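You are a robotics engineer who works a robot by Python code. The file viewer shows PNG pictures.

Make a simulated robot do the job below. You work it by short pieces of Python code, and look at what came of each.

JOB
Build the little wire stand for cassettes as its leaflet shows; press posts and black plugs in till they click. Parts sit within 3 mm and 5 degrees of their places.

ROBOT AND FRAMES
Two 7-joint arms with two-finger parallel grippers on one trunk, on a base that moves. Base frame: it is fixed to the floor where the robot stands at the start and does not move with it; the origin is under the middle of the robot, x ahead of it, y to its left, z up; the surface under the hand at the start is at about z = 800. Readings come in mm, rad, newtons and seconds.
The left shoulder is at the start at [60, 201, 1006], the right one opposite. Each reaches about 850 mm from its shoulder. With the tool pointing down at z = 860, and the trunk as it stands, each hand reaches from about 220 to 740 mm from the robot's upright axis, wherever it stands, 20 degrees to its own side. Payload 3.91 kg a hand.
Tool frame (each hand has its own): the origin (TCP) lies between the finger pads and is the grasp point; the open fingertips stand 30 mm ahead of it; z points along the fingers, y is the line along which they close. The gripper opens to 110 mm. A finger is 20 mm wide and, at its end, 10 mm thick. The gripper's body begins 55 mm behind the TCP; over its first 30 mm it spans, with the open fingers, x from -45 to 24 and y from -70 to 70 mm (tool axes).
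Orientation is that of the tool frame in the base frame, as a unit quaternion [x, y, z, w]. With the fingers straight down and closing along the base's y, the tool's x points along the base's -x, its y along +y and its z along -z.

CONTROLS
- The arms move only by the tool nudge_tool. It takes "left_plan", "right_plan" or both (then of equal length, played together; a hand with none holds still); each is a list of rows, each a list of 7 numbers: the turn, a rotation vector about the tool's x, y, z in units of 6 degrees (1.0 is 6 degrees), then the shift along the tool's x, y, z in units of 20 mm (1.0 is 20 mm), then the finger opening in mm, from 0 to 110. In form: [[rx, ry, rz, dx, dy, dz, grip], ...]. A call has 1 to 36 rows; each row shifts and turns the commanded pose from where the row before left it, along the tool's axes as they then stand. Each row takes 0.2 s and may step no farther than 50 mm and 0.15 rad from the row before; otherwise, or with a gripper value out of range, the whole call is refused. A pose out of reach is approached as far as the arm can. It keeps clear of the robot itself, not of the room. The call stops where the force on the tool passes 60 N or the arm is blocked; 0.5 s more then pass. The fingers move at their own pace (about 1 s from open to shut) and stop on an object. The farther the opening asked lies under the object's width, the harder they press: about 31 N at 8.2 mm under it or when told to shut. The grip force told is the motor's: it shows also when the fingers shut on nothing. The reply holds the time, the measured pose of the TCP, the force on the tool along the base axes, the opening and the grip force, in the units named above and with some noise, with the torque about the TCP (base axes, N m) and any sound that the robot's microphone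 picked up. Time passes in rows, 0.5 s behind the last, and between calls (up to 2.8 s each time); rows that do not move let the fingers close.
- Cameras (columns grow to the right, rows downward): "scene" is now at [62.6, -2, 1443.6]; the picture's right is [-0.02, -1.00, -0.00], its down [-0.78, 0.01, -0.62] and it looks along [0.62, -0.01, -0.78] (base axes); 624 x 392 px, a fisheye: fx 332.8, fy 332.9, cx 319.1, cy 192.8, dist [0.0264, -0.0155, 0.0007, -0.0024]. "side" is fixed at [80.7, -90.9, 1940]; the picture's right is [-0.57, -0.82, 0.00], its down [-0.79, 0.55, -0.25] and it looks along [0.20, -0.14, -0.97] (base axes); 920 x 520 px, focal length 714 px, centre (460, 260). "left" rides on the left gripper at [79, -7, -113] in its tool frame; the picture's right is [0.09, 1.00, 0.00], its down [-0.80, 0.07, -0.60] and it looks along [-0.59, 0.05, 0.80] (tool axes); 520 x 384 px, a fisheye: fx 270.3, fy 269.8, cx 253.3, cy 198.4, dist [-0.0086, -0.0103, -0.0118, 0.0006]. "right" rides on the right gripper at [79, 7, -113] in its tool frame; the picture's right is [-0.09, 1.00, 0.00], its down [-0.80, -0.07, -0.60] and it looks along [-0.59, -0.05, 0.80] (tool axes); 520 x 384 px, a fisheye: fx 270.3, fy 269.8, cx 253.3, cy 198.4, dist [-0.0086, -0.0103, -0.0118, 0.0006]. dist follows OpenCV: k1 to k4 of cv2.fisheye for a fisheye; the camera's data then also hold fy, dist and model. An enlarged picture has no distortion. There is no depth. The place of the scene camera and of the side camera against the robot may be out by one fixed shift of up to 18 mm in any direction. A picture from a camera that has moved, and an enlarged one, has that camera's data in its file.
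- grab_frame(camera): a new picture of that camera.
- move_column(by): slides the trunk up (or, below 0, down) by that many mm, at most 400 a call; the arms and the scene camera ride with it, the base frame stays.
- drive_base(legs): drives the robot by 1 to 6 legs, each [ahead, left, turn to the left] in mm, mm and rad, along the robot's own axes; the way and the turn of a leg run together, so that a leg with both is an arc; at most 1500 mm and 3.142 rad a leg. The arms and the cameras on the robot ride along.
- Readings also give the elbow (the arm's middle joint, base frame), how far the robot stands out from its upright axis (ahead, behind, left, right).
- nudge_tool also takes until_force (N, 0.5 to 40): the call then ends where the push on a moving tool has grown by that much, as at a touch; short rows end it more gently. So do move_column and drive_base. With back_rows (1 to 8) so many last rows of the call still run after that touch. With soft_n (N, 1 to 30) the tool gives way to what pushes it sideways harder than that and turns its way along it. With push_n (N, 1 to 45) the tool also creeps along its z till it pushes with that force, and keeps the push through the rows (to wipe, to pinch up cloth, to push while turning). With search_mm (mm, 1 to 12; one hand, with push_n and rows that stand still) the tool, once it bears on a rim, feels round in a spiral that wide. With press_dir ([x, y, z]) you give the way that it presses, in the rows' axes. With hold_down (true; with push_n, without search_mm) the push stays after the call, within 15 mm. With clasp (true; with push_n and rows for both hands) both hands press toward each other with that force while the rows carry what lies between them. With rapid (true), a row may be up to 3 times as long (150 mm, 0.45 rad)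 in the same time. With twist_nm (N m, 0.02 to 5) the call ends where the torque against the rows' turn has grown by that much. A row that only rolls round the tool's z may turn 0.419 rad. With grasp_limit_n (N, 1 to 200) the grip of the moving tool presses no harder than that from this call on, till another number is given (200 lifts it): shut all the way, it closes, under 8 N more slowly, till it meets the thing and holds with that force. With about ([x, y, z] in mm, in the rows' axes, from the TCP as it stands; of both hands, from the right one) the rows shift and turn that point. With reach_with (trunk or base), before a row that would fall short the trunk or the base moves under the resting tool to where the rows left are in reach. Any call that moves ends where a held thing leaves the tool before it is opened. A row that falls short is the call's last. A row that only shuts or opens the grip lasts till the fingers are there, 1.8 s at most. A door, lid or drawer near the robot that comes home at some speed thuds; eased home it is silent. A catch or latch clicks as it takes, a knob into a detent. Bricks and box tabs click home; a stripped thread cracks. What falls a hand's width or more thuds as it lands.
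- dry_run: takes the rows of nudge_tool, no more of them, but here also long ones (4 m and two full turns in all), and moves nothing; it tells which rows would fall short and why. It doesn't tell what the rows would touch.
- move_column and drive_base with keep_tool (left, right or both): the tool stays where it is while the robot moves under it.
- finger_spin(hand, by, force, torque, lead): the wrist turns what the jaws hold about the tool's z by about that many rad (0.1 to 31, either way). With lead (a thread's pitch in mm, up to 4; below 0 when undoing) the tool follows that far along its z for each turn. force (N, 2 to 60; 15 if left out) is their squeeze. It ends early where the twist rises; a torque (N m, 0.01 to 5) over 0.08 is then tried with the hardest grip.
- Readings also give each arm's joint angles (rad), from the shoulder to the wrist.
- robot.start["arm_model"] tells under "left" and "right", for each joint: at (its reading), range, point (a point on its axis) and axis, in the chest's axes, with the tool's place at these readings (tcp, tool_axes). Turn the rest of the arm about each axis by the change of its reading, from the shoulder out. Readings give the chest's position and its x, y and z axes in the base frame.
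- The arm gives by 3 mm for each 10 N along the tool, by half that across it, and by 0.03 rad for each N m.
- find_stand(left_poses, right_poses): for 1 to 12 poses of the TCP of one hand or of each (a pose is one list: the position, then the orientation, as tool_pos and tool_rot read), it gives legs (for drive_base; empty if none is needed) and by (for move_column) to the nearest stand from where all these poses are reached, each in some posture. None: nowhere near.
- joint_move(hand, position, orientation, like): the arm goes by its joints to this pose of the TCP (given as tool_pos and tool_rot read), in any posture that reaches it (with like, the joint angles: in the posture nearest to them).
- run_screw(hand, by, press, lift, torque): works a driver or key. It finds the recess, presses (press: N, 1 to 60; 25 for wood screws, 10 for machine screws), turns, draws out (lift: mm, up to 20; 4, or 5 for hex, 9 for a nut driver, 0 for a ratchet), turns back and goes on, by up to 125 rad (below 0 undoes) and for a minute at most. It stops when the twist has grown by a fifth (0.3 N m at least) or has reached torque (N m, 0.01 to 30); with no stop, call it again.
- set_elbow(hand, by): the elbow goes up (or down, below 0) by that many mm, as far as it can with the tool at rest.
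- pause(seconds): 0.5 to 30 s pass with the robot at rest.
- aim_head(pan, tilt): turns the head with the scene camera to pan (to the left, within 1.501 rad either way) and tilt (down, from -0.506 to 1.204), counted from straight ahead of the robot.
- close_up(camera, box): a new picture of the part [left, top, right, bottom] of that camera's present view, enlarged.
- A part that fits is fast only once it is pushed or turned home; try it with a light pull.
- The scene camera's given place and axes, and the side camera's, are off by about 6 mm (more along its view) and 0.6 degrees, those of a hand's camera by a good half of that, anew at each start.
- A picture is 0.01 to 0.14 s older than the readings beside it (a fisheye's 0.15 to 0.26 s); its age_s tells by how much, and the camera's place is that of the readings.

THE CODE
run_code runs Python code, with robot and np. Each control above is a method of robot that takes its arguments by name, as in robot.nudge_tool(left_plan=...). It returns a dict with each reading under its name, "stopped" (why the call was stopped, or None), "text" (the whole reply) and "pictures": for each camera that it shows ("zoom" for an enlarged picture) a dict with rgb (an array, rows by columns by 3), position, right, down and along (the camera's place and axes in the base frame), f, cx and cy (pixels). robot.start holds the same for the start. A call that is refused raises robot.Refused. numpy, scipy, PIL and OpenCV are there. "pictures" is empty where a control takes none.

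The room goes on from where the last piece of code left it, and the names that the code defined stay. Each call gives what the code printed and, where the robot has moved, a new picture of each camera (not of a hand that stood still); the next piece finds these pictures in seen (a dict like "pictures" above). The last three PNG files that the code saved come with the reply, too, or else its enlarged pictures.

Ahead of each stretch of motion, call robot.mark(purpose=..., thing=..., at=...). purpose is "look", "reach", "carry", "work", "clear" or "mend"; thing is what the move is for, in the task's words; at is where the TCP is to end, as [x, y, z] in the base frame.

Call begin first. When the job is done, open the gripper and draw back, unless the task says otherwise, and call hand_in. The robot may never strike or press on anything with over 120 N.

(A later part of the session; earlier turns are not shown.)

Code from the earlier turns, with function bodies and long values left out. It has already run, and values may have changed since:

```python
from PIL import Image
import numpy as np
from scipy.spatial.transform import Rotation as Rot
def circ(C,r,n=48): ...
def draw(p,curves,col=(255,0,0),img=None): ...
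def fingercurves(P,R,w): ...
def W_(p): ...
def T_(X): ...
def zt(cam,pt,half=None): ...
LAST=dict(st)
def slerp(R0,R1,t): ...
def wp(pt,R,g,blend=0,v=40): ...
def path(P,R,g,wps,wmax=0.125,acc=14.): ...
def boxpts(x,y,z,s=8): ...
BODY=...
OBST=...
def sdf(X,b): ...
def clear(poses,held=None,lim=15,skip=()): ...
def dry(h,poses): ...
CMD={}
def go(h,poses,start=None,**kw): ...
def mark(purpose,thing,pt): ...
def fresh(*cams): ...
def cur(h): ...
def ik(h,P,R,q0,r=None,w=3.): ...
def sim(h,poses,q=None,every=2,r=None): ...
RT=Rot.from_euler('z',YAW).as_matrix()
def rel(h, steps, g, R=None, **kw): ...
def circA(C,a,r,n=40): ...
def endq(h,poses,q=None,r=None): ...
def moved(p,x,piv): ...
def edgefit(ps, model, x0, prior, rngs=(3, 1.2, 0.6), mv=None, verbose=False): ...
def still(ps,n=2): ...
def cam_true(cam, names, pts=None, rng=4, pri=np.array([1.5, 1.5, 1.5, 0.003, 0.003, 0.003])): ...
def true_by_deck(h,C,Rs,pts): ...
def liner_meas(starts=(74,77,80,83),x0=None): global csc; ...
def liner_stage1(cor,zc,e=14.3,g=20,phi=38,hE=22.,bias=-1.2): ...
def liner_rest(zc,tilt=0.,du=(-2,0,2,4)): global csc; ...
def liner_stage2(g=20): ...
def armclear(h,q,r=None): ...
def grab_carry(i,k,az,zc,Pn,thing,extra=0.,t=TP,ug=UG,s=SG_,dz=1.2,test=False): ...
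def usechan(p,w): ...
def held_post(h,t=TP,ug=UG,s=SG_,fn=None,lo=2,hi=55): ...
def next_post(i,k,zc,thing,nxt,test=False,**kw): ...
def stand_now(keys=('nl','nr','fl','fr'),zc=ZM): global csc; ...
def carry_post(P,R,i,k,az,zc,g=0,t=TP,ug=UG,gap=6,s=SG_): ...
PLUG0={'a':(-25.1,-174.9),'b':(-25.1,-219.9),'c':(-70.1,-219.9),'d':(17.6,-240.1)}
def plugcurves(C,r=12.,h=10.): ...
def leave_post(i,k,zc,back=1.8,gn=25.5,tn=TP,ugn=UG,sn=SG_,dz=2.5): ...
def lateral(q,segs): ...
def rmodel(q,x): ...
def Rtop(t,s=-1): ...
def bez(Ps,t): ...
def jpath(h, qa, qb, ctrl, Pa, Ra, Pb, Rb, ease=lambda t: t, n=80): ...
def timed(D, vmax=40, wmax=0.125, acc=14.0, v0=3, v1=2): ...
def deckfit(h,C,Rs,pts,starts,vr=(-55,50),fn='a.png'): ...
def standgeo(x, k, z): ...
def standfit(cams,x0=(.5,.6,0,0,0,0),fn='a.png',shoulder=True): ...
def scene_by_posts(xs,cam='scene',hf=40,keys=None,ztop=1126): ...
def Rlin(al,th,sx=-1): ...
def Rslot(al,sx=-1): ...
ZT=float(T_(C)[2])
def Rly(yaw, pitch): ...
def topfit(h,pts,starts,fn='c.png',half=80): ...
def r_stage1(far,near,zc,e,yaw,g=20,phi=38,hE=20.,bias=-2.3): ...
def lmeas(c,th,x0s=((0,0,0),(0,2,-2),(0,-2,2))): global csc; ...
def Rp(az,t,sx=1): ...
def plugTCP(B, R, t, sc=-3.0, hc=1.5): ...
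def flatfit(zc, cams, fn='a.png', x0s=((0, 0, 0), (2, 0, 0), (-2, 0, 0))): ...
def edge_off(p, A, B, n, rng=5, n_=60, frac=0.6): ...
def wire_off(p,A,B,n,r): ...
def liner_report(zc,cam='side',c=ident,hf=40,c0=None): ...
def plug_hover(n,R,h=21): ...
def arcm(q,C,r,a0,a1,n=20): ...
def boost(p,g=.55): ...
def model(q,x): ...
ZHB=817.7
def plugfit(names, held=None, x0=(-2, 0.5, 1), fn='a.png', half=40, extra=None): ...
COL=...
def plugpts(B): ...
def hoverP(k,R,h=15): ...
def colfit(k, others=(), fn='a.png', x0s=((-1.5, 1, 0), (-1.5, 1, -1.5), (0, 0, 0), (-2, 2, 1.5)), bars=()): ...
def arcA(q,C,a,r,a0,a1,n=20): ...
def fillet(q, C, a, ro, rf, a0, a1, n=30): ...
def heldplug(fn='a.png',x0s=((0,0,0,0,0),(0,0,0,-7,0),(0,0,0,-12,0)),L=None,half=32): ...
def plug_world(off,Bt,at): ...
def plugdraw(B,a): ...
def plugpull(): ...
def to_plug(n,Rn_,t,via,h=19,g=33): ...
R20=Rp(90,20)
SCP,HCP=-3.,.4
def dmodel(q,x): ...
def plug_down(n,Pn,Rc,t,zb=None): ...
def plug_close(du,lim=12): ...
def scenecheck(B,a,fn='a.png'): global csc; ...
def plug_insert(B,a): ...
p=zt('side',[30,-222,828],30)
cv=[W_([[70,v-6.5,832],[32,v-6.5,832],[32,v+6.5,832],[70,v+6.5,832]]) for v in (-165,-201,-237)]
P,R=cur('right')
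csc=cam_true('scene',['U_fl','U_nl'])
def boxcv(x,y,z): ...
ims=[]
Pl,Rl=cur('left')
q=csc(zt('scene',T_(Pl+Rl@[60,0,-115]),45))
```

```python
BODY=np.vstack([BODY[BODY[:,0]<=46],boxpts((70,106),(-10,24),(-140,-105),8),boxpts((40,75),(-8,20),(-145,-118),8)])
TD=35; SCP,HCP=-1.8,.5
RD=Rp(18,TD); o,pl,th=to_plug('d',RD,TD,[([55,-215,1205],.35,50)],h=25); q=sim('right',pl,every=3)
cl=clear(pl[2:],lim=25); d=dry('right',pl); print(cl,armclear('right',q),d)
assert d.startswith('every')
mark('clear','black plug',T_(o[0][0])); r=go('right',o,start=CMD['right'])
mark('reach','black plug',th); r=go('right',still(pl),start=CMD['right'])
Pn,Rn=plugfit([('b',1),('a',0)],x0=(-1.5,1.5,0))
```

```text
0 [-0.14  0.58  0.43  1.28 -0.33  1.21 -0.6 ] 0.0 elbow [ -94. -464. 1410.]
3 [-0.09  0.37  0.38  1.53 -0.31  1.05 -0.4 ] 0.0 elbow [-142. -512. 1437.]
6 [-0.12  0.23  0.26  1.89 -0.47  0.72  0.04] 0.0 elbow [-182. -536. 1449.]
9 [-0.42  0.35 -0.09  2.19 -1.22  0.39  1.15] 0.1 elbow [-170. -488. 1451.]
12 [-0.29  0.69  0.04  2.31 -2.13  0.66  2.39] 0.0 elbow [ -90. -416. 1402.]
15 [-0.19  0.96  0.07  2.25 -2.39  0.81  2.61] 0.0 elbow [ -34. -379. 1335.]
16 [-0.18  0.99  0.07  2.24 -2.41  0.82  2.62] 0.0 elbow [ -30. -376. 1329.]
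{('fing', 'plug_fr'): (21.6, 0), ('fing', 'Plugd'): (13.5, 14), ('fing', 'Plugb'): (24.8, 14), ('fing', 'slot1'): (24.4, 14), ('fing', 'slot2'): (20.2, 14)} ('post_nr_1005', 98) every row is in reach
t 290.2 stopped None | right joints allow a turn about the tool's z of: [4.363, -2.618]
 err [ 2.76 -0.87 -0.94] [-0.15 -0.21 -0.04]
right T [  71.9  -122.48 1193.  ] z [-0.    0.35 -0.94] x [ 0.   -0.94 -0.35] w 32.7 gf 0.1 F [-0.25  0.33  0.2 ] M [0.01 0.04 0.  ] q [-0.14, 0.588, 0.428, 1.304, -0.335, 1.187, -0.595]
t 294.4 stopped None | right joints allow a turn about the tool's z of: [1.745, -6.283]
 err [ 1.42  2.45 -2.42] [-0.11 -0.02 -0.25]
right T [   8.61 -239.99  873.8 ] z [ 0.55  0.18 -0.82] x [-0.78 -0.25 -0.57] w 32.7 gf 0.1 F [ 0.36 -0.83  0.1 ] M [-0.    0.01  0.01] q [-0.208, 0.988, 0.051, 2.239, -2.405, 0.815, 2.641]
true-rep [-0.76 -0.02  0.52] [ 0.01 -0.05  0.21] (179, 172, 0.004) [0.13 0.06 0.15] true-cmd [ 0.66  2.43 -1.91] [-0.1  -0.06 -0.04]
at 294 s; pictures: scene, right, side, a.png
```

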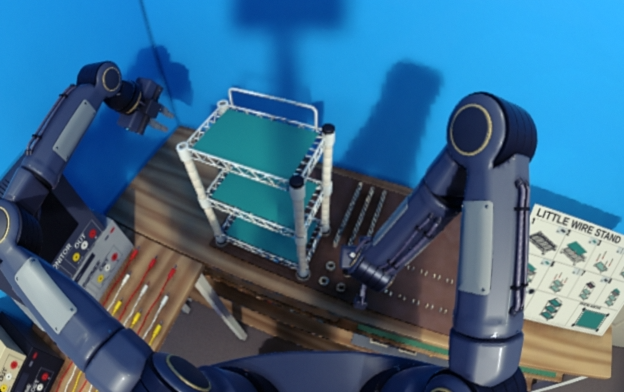

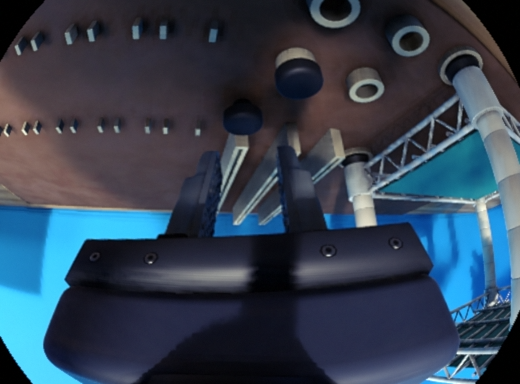

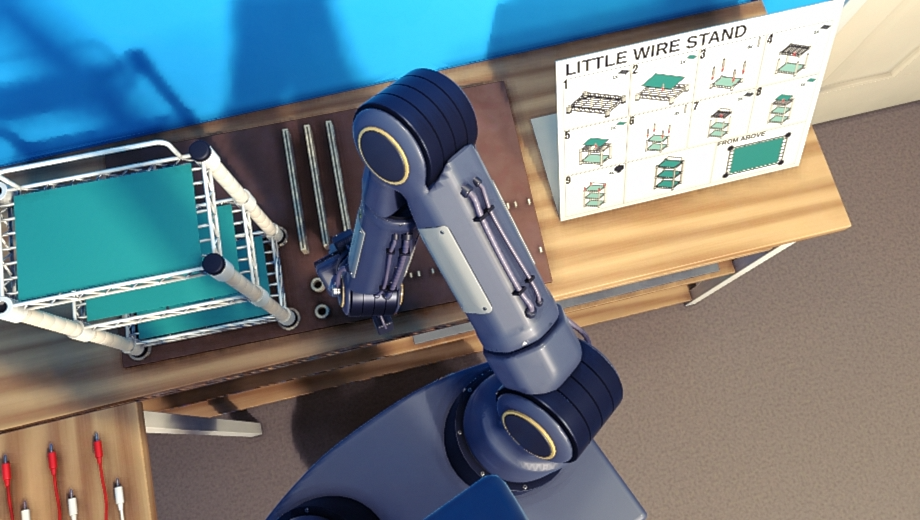

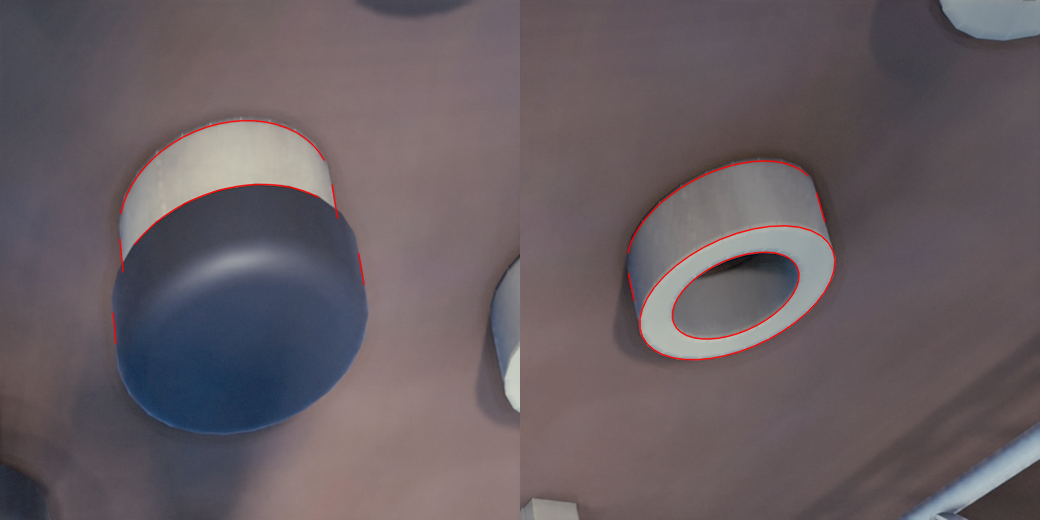

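```python
def fit_d(Pn,Rn,fn='b.png'):
    P,R=cur('right'); xc=np.r_[Pn-P,Rot.from_matrix(Rn@R.T).as_rotvec()]
    q=boost(moved(zt('right',[*PLUG0['d'],820],36),xc,P),.5)
    def dm(q,x):
        B=W_(x[:3]); a=np.array([0,0,1.])
        return [arcA(q,B,a,12.33,100,260,30),fillet(q,B+a*6.3,a,12.33,2.7,-75,75),arcA(q,B-a*9.85,a,5.1,140,220,10)]
    x,st_,sd=edgefit([q],dm,np.array([*PLUG0['d'],817.75]),np.array([2,2,.15]),rngs=(2,1,.5)); print('plug d',x,st_,sd)
    q['rgb']=(255*(np.asarray(q['rgb'])/255.)**.5).astype(np.uint8); Image.fromarray(draw(q,[m[0] for m in dm(q,x)]+fingercurves(Pn,Rn,LAST['right_width']))).save(fn); return x
x=fit_d(Pn,Rn,'c.png')
assert np.linalg.norm(x[:2]-PLUG0['d'])<2
PLUG0['d']=tuple(x[:2])
r=plug_down('d',Pn,RD,TD)
Pn,Rn=plugfit([('b',1),('a',0)],x0=(-1,.5,0)); x=fit_d(Pn,Rn)
dv=(Pn-plugTCP([*x[:2],ZHB],RD,TD,SCP,HCP)); print('vs wanted',dv@RT,'tool',dv@Rn)
```

```text
plug d [  18.01 -239.92  817.23] (60, 53, 0.054) [0.26 0.07 0.18]
down [ -0.45  -2.45 -23.09]
t 296.2 stopped None | right joints allow a turn about the tool's z of: [1.745, -6.283]
 err [ 0.22 -2.55 -0.25] [-0.36  0.02 -0.3 ]
right T [   7.92 -242.68  849.5 ] z [ 0.55  0.17 -0.82] x [-0.78 -0.25 -0.57] w 30.6 gf 0.1 F [-0.62  0.17 -0.3 ] M [-0.02  0.02 -0.03] q [-0.145, 1.065, 0.077, 2.217, -2.459, 0.871, 2.648]
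true-rep [-0.19  1.5   0.21] [ 0.1  -0.07  0.05] (184, 179, 0.006) [0.15 0.05 0.14] true-cmd [ 0.03 -1.05 -0.04] [-0.26 -0.05 -0.25]
plug d [  17.69 -239.92  817.47] (61, 55, 0.069) [0.28 0.09 0.15]
vs wanted [ 0.53 -0.07 -0.04] tool [-0.37 -0.23  0.31]
at 296 s; pictures: scene, right, side, c.png, a.png, b.png
```

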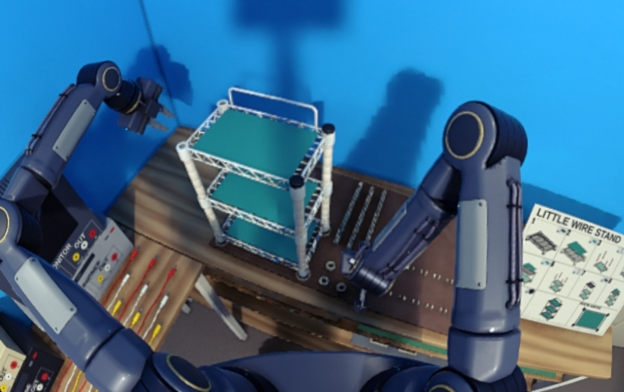

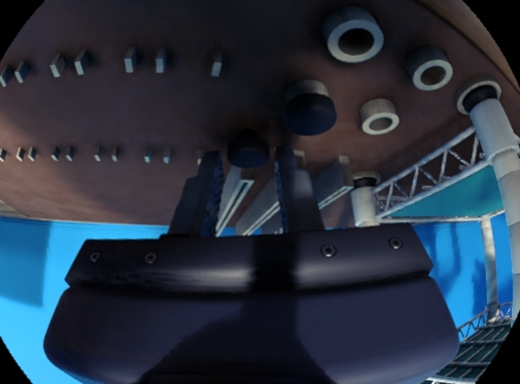

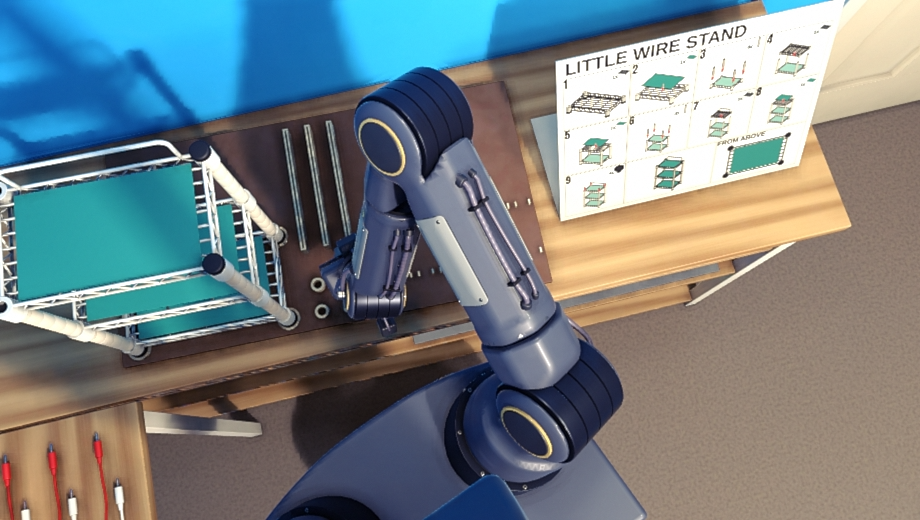

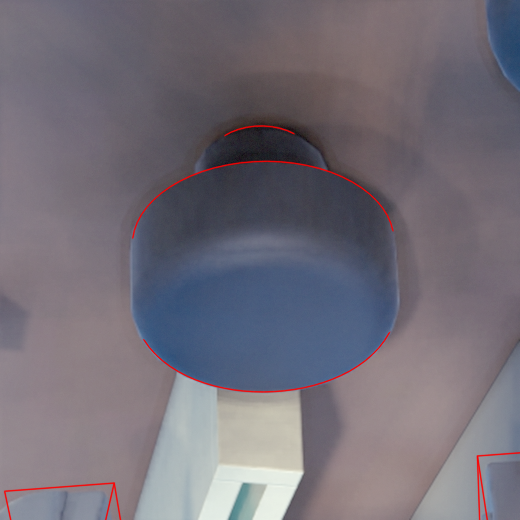

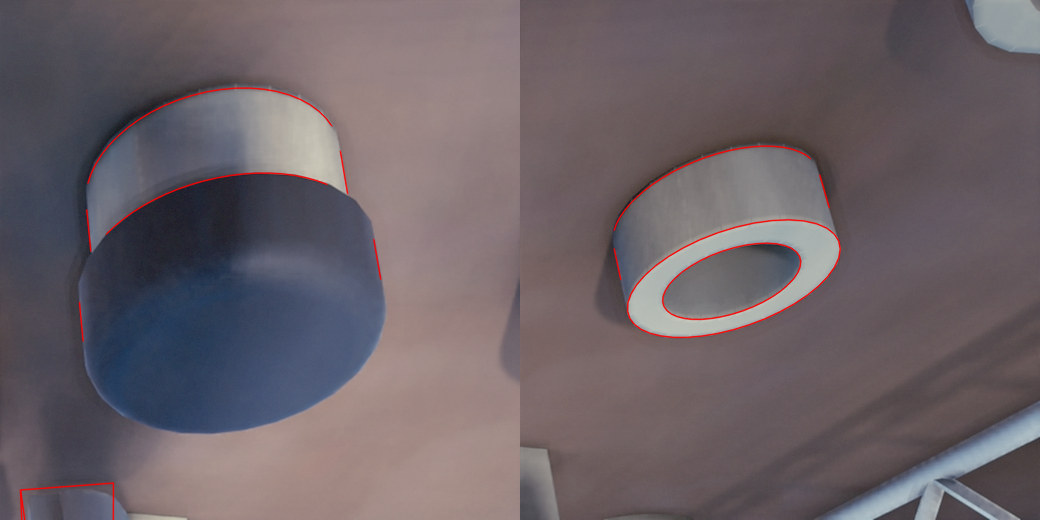

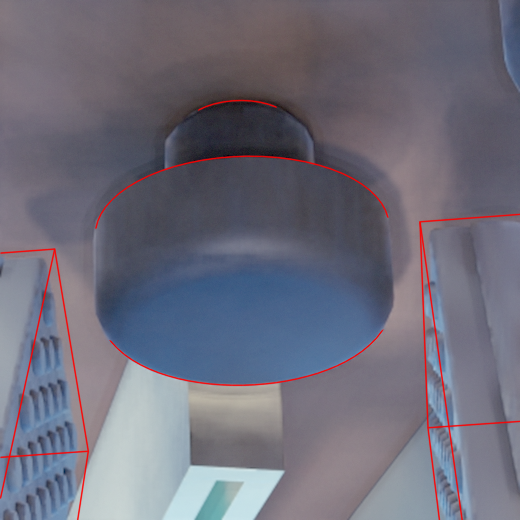

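```python
TPL=TD
Bc=W_([*x[:2],817.6]); BT=Rn.T@(Bc-Pn); BT[1]=0; print(BT); HELD=(plugpts(Bc)-Pn)@Rn
CMD['right']=(Pn,CMD['right'][1])
r=plug_close([0,0,0]); OBST.pop('Plugd',None)
mark('carry','black plug',T_(CMD['right'][0])+[-7,-2,30])
r=rel('right',[[-1,0,4],[-3,-1,12],[-3,-1,14],[0,0,0],[0,0,0]],0)
xh,Bt,at=heldplug('a.png',x0s=((0,0,0,0,0),(0,0,2,0,0),(0,0,4,0,5),(0,0,4,0,-5)),L=9.85)
th_=np.linspace(0,np.pi/2,8)
half=np.vstack([[[0,95.5,z] for z in np.arange(0,36,3.)],np.stack([0*th_,85.5+10*np.cos(th_),35.7+10*np.sin(th_)],1),[[0,v,45.7] for v in np.arange(84,-1,-3.)]])
RAIL=W_(np.vstack([half,half*[1,-1,1]])+[70.5,.6,ZT])
def railclear(poses,w=23.):
    out=[]
    for P,R,g in poses:
        X=(RAIL-P)@R; Xa=X*[1,0,1]+np.abs(X)*[0,1,0]
        d=min(sdf(Xa,((-10,10),(w/2,w/2+10),(5,30))).min(),sdf(Xa,((-10,10),(w/2,w/2+16),(-55,5))).min(),sdf(X,((-45,24),(-60,60),(-125,-55))).min(),sdf(X,((70,106),(-10,24),(-140,-105))).min(),np.linalg.norm(X[:,None]-HELD[None],axis=2).min())-2.3
        out.append(round(d,1))
    return out
RF=Rp(87,TD); P,R=CMD['right']; t0=T_(P); Ph=hoverP('fl',RF,14.5); th=T_(Ph)
wps=[wp(t0+[0,-8,110],Rp(26,TD),0,50,40),wp([8,-225,th[2]+35],Rp(62,TD),0,80,40),wp([16,th[1]-40,th[2]+22],Rp(82,TD),0,40,36),wp(th+[-30,2,16],RF,0,14,22),wp(th+[0,1,15],RF,0,9,14),dict(P=Ph,R=RF,g=0,b=0,v=10)]
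pl=path(P,R,0,wps); plc=[(a,b,23) for a,b,_ in pl]
print(len(pl),clear(plc,HELD,lim=20,skip=('rail',)),railclear(pl)); sim('right',pl,every=3); print(dry('right',pl))
```

```text
[ 9.22  0.   31.22]
t 297.2 stopped None | right joints allow a turn about the tool's z of: [1.745, -6.283]
right T [   7.53 -242.3   849.4 ] z [ 0.55  0.17 -0.82] x [-0.78 -0.25 -0.57] w 23.7 gf 10.1 F [ 0.16 -0.37 -0.4 ] M [-0.02  0.01  0.01] q [-0.143, 1.066, 0.08, 2.217, -2.464, 0.878, 2.653]
t 298.3 stopped None | right joints allow a turn about the tool's z of: [1.745, -6.283]
right T [   1.75 -245.55  879.7 ] z [ 0.55  0.17 -0.82] x [-0.78 -0.25 -0.57] w 23.7 gf 10.6 F [-0.46  0.56 -0.5 ] M [-0.04 -0.02 -0.01] q [-0.173, 0.965, 0.099, 2.272, -2.388, 0.85, 2.609]
code15:10: RuntimeWarning: invalid value encountered in sqrt
  nn=c*w+sg*np.sqrt(1-c*c)*s; out.append((A+t*(B-A)+r*nn,nn))
[-0.81 -0.13  0.64 -0.13  0.64  9.84] (102, 100, 0.064) [0.17 0.05 0.34 0.25 0.24 0.05] axis (table) [-0.001, -0.006, 1.0]
24 {('held', 'top'): (3.6, 23), ('fing', 'top'): (14.2, 23)} [np.float64(213.1), np.float64(201.1), np.float64(185.3), np.float64(167.4), np.float64(149.8), np.float64(139.8), np.float64(139.5), np.float64(128.6), np.float64(119.6), np.float64(106.1), np.float64(79.3), np.float64(49.5), np.float64(30.8), np.float64(29.2), np.float64(28.6), np.float64(28.1), np.float64(27.8), np.float64(25.6), np.float64(18.5), np.float64(10.3), np.float64(12.2), np.float64(12.2), np.float64(10.3), np.float64(8.8)]
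0 [-0.18  0.93  0.1   2.28 -2.38  0.82  2.58] 0.0 elbow [ -37. -386. 1341.]
3 [-0.29  0.53  0.04  2.35 -2.1   0.52  2.19] 0.0 elbow [-119. -454. 1426.]
6 [-0.15  0.17  0.24  2.22 -0.97  0.42  0.78] 0.1 elbow [-198. -545. 1452.]
9 [-0.06  0.07  0.39  1.91 -0.3   0.73 -0.1 ] 0.0 elbow [-224. -564. 1454.]
12 [-0.21  0.34  0.44  1.62 -0.38  0.83 -0.08] 0.0 elbow [-155. -505. 1443.]
15 [-0.37  0.64  0.44  1.3  -0.45  0.91 -0.1 ] 0.0 elbow [-108. -417. 1415.]
18 [-0.48  0.95  0.46  0.85 -0.46  1.07 -0.26] 0.0 elbow [ -88. -325. 1364.]
21 [-0.51  1.15  0.48  0.46 -0.45  1.24 -0.44] 0.0 elbow [ -82. -276. 1316.]
23 [-0.49  1.15  0.48  0.5  -0.45  1.2  -0.44] 0.0 elbow [ -76. -280. 1314.]
every row is in reach
at 298 s; pictures: scene, right, side, a.png
```

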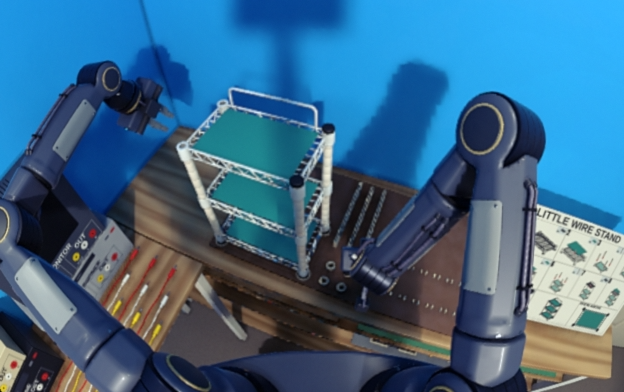

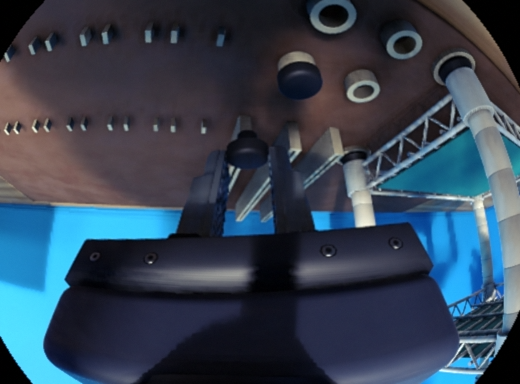

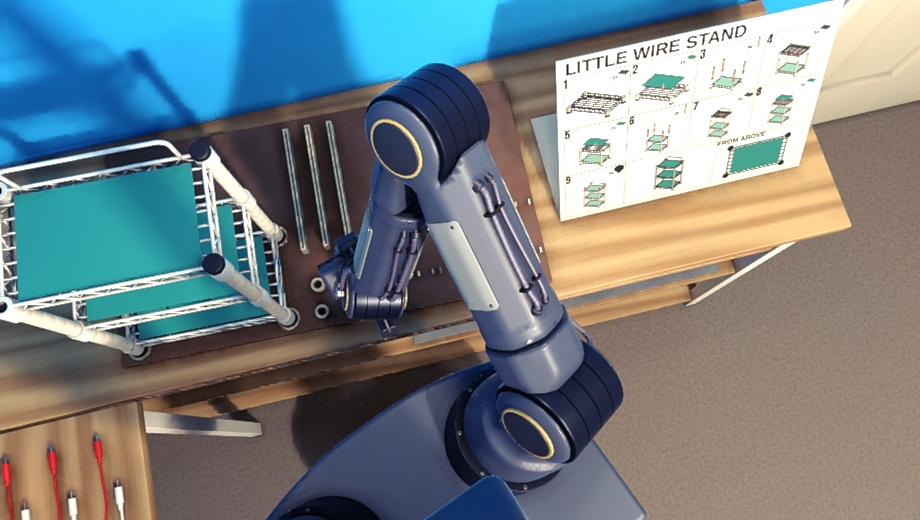

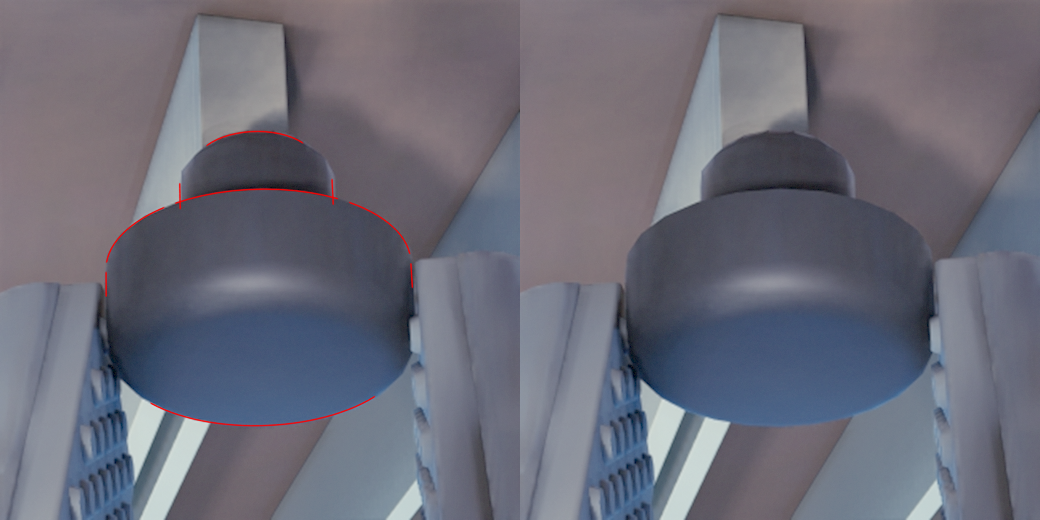

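```python
P,R=CMD['right']
wps=[wp(t0+[0,-8,110],Rp(26,TD),0,50,40),wp([8,-225,th[2]+35],Rp(62,TD),0,80,40),wp([16,th[1]-36,th[2]+22],Rp(82,TD),0,40,36),wp(th+[-30,5,17],RF,0,14,22),wp(th+[-6,4,16],RF,0,5,14),wp(th+[0,0,9],RF,0,0,10)]
pl=path(P,R,0,wps); rc=railclear(pl); d=dry('right',pl); print([float(a) for a in rc[-9:]],d)
assert d.startswith('every') and min(rc)>9
mark('carry','black plug',th+[0,0,9]); r=go('right',still(pl),start=CMD['right'])
COLK=COL['fl']; off=colfit('fl',['nl'],fn='b.png')
xh,Bt,at=heldplug('c.png',x0s=((0,0,0,0,0),(0,0,2,0,0),(0,0,4,0,5),(0,0,4,0,-5)),L=9.85)
B,a=plug_world(off,Bt,at); print(T_(B-a*9.85)-COLK); scenecheck(B,a)
```

```text
[28.5, 28.1, 27.7, 24.9, 16.7, 12.9, 15.2, 13.1, 9.9] every row is in reach
t 304.3 stopped None | right joints allow a turn about the tool's z of: [3.491, -2.618]
 err [ 2.03 -0.58  0.48] [-0.07 -0.34 -0.16]
right T [  69.92  110.97 1215.7 ] z [ 0.04  0.57 -0.82] x [-0.04 -0.82 -0.57] w 23.7 gf 10.0 F [-0.29  0.42 -0.3 ] M [-0.01 -0.01 -0.04] q [-0.517, 1.143, 0.41, 0.475, -0.387, 1.227, -0.456]
true-rep [-2.42  0.75 -0.67] [-0.15  0.24  0.27] (129, 110, 0.099) [0.17 0.16 0.13] true-cmd [-0.39  0.17 -0.2 ] [-0.22 -0.1   0.1 ]
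plug - collar [-0.36  0.05 23.27]
[-0.49 -0.04  0.28  0.19  1.39  9.81] (87, 85, 0.009) [0.17 0.03 0.34 0.27 0.23 0.07] axis (table) [0.018, 0.003, 1.0]
[-0.52  0.59 13.47]
dir [-0.67  0.74] peg-collar 0.22 model 0.72 [28, 18]
at 304 s; pictures: scene, right, side, b.png, c.png, a.png
```

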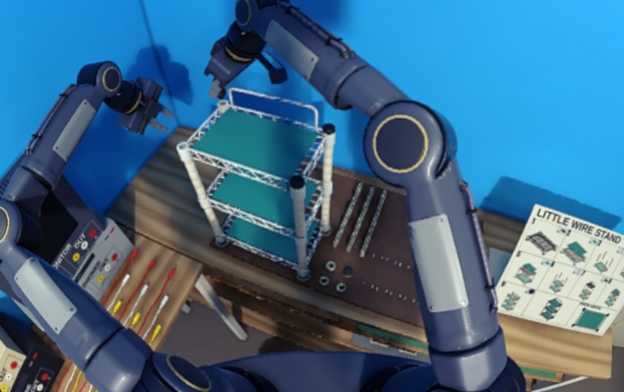

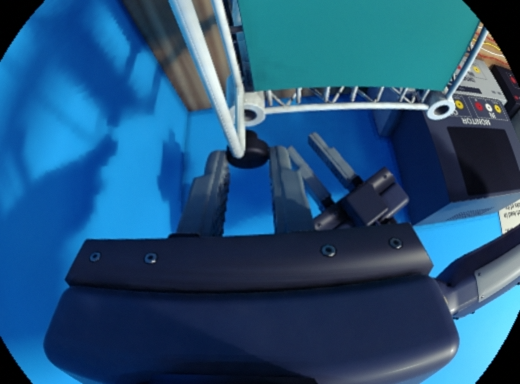

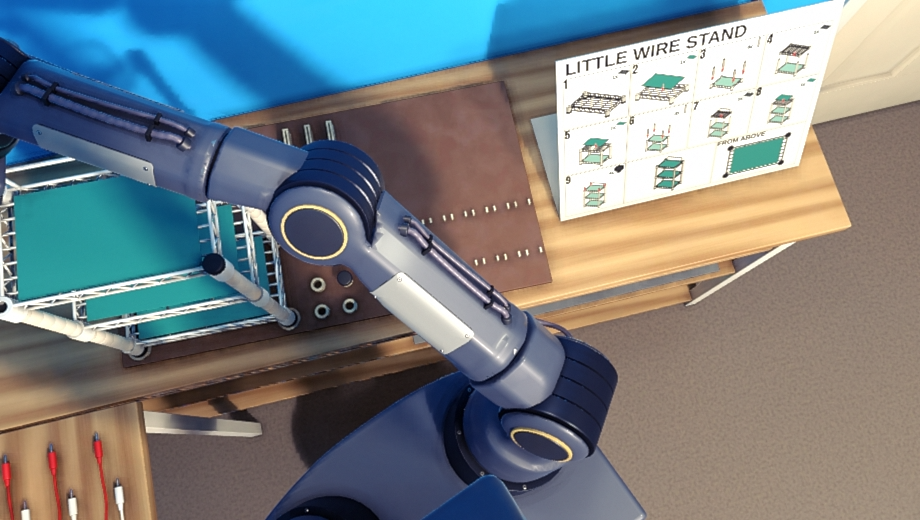

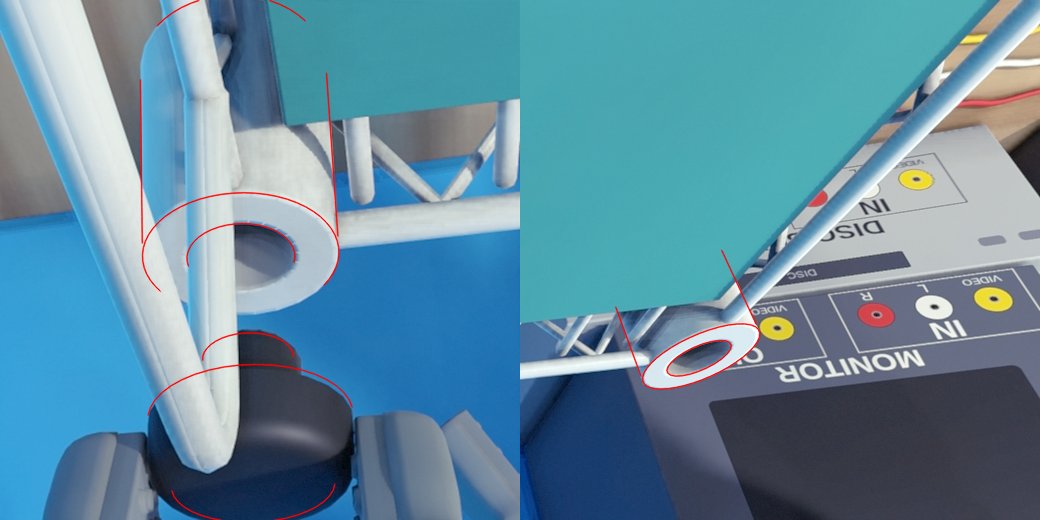

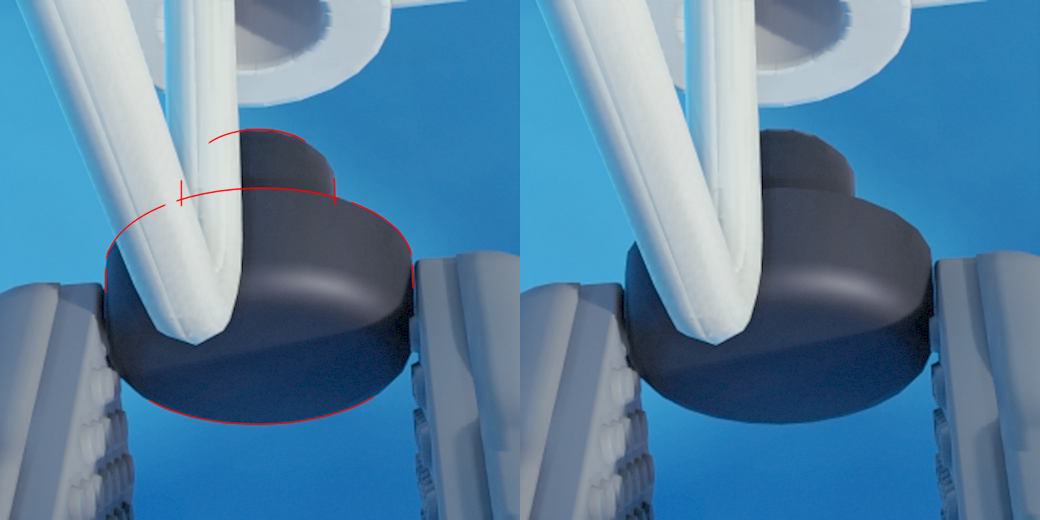

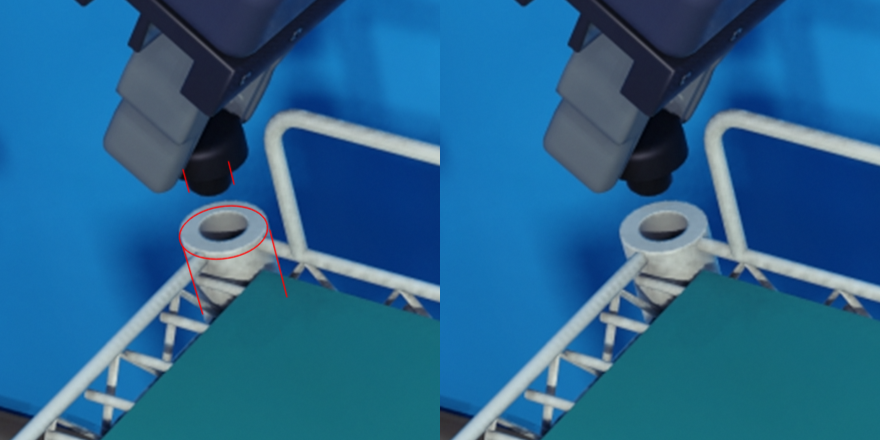

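```python
r=plug_insert(B,a)
if 'heard: snap' in r['text']:
    mark('work','black plug',T_(CMD['right'][0])+[0,0,1.8]); r=plugpull()
```

```text
[  0.31  -0.35 -11.67]
t 305.1 stopped None | right joints allow a turn about the tool's z of: [3.665, -2.618]
right T [  70.44  108.25 1202.8 ] z [ 0.04  0.57 -0.82] x [-0.05 -0.82 -0.57] w 23.1 gf 10.1 F [0.77 0.22 0.  ] M [-0.01  0.02  0.03] q [-0.496, 1.124, 0.41, 0.552, -0.386, 1.175, -0.449]
t 309.1 stopped stopped in row 3 (right hand): it sank and bears again, or is held from two sides; the commanded pose is now the measured one | right joints allow a turn about the tool's z of: [3.665, -2.618] / the right tool went since the first touch: [1.2, 0.1, -10.0] / heard: snap / stopped in row 3 (right hand): it sank and bears again, or is held from two sides; the commanded pose is now the measured one
right T [  71.2   109.01 1191.5 ] z [ 0.03  0.61 -0.79] x [-0.05 -0.79 -0.61] w 23.1 gf 29.0 F [-0.77 -0.99  0.9 ] M [-0.06  0.06  0.01] q [-0.459, 1.098, 0.419, 0.656, -0.37, 1.065, -0.447]
moved [  0.76   0.76 -11.3 ]
t 309.9 stopped None | right joints allow a turn about the tool's z of: [3.665, -2.618]
right T [  71.17  109.33 1191.7 ] z [ 0.03  0.61 -0.79] x [-0.05 -0.79 -0.61] w 23.1 gf 29.1 F [-0.54 -0.78 -2.7 ] M [-0.07 -0.02  0.02] q [-0.459, 1.1, 0.419, 0.653, -0.37, 1.068, -0.447]
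mean [-1.02 -0.99 -2.93]
at 310 s; pictures: scene, right, side, b.png, c.png, a.png
```

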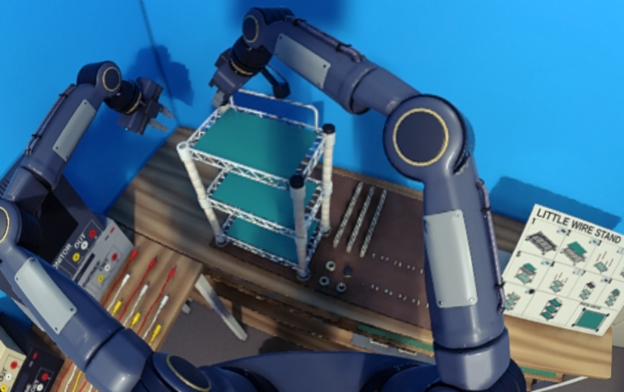

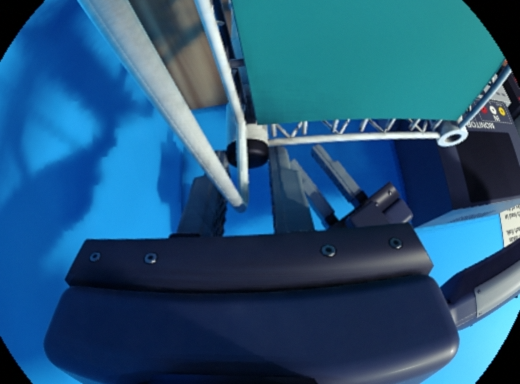

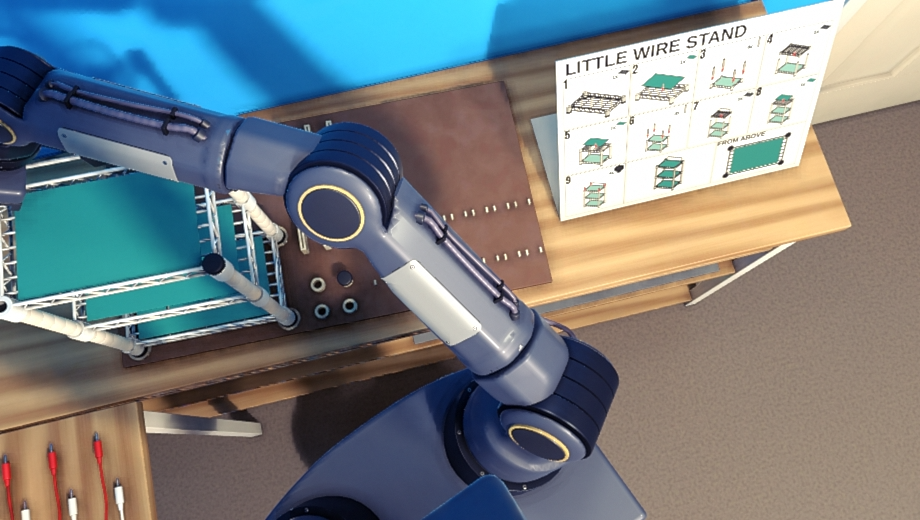

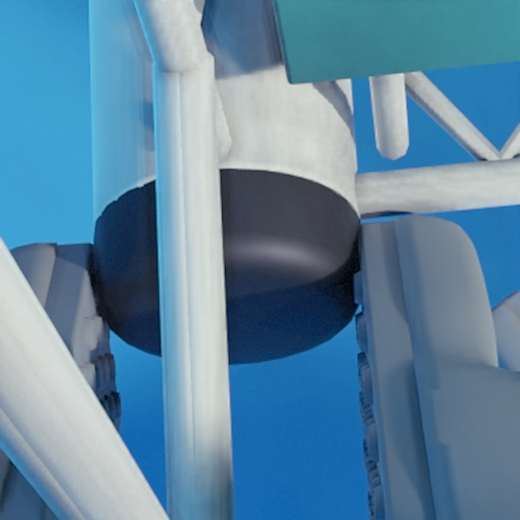

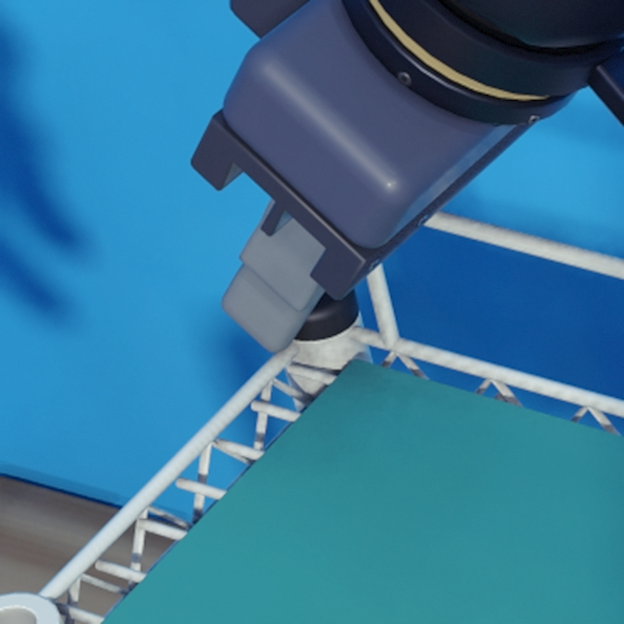

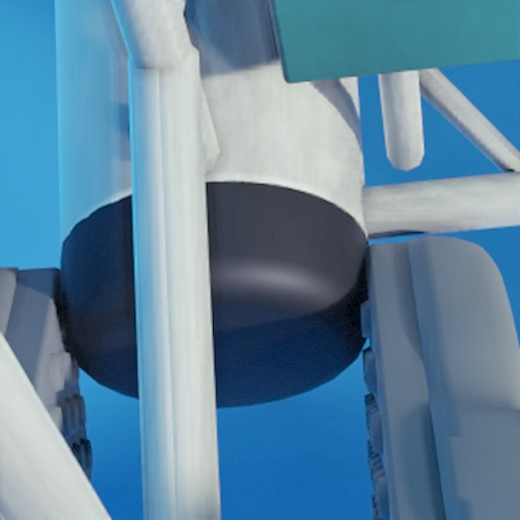

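```python
OBST['plug_fl']=((58,83),(108,133),(ZT,ZT+9))
SCP,HCP=-3.,.4
P,R=CMD['right']; P=P-[0,0,1.6]; t0=T_(P); Ph=plugTCP([*PLUG0['b'],ZHB+23],R20,20,SCP,HCP); th=T_(Ph)
wps=[wp(t0+[0,4,37],R,33,9,20),wp(t0+[-48,2,40],R,33,16,28),wp([0,-90,1236],slerp(R,R20,.5),33,50,40),wp([-24,-232,1205],slerp(R,R20,.9),33,50,40),wp(th+[0,-4,100],R20,33,30,40),dict(P=Ph,R=R20,g=33,b=0,v=34)]
o=[(P,R,0),(P,R,33)]; pl=path(P,R,33,wps)
HELD=np.array([[0,0,-60.]])
print(len(pl),clear(pl[2:],lim=25,skip=('rail',)),[float(a) for a in railclear(o[1:]+pl,33)[:12]]); q=sim('right',pl,every=3); d=dry('right',pl); print(d)
Rq=Rp(70,20); q2,e=ik('right',plugTCP(COL['nl']+[0,0,25],Rq,20),Rq,np.array([-.6,1.,.3,.7,-.4,1.3,-.5]),w=1); print('nl',q2,e)
```

```text
23 {('fing', 'Plugb'): (11.9, 20)} [3.2, 12.7, 20.4, 18.8, 21.3, 22.8, 27.4, 32.0, 36.6, 41.4, 48.5, 70.5]
0 [-0.47  1.11  0.42  0.61 -0.37  1.1  -0.45] 0.0 elbow [ -74. -291. 1324.]
3 [-0.52  0.99  0.41  0.75 -0.38  1.08 -0.35] 0.0 elbow [ -93. -308. 1357.]
6 [-0.36  0.67  0.44  1.22 -0.33  1.03 -0.36] 0.0 elbow [-103. -412. 1410.]
9 [-0.18  0.38  0.46  1.54 -0.23  1.06 -0.49] 0.0 elbow [-143. -499. 1438.]
12 [-0.01  0.16  0.42  1.84 -0.15  1.02 -0.7 ] 0.0 elbow [-196. -551. 1449.]
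15 [ 0.02  0.33  0.34  2.05 -0.27  0.66 -0.69] 0.0 elbow [-147. -528. 1436.]
18 [-0.05  0.61  0.15  2.12 -0.44  0.31 -0.61] 0.0 elbow [ -79. -471. 1399.]
21 [-0.09  0.84  0.    2.1  -0.5   0.09 -0.6 ] 0.0 elbow [ -40. -421. 1357.]
22 [-0.1   0.86 -0.01  2.09 -0.5   0.07 -0.6 ] 0.0 elbow [ -37. -417. 1352.]
every row is in reach
nl [-0.83  1.08  0.18  0.61 -0.41  1.39  0.12] 0.003024485352303117
at 310 s; pictures: scene, side
```

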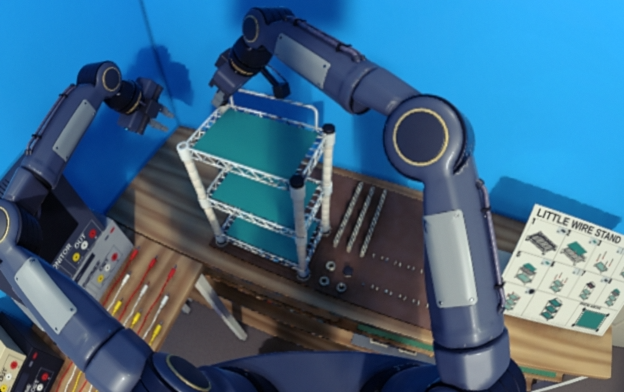

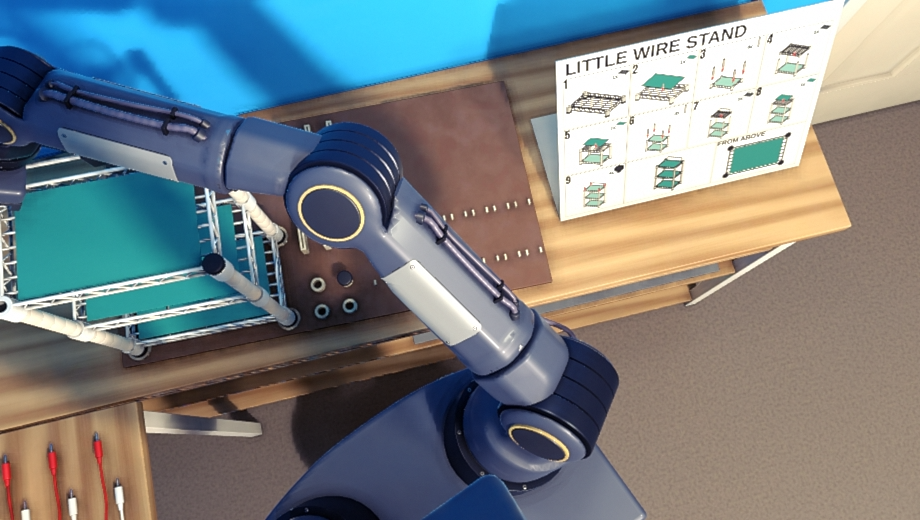

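```python
mark('clear','black plug',T_(o[0][0])); r=go('right',o,start=CMD['right'])
assert LAST['right_width']>30
mark('reach','black plug',th); r=go('right',still(pl),start=CMD['right'])
Pn,Rn=plugfit([('b',1),('c',0)],x0=(-1.6,1.6,0))
```

```text
t 310.9 stopped None | right joints allow a turn about the tool's z of: [3.665, -2.618]
 err [ 2.28 -0.78 -1.72] [-0.18 -0.13  0.02]
right T [  71.47  109.13 1191.9 ] z [ 0.03  0.6  -0.8 ] x [-0.05 -0.79 -0.61] w 32.9 gf 0.2 F [-0.21 -0.53  0.2 ] M [ 0.01 -0.04  0.01] q [-0.459, 1.1, 0.419, 0.651, -0.37, 1.07, -0.447]
t 316.6 stopped None | right joints allow a turn about the tool's z of: [5.411, -3.142]
 err [ 1.93  0.02 -1.77] [-0.06 -0.22 -0.09]
right T [ -23.3  -222.26  872.2 ] z [ 0.    0.34 -0.94] x [-0.   -0.94 -0.34] w 32.9 gf 0.0 F [-0.55 -0.24 -0.5 ] M [-0.03  0.01  0.03] q [-0.106, 0.859, -0.012, 2.091, -0.541, 0.065, -0.548]
true-rep [-1.8  -0.04  0.7 ] [0.14 0.09 0.07] (179, 165, 0.023) [0.12 0.13 0.13] true-cmd [ 0.13 -0.02 -1.07] [ 0.08 -0.13 -0.02]
at 317 s; pictures: scene, right, side, a.png
```

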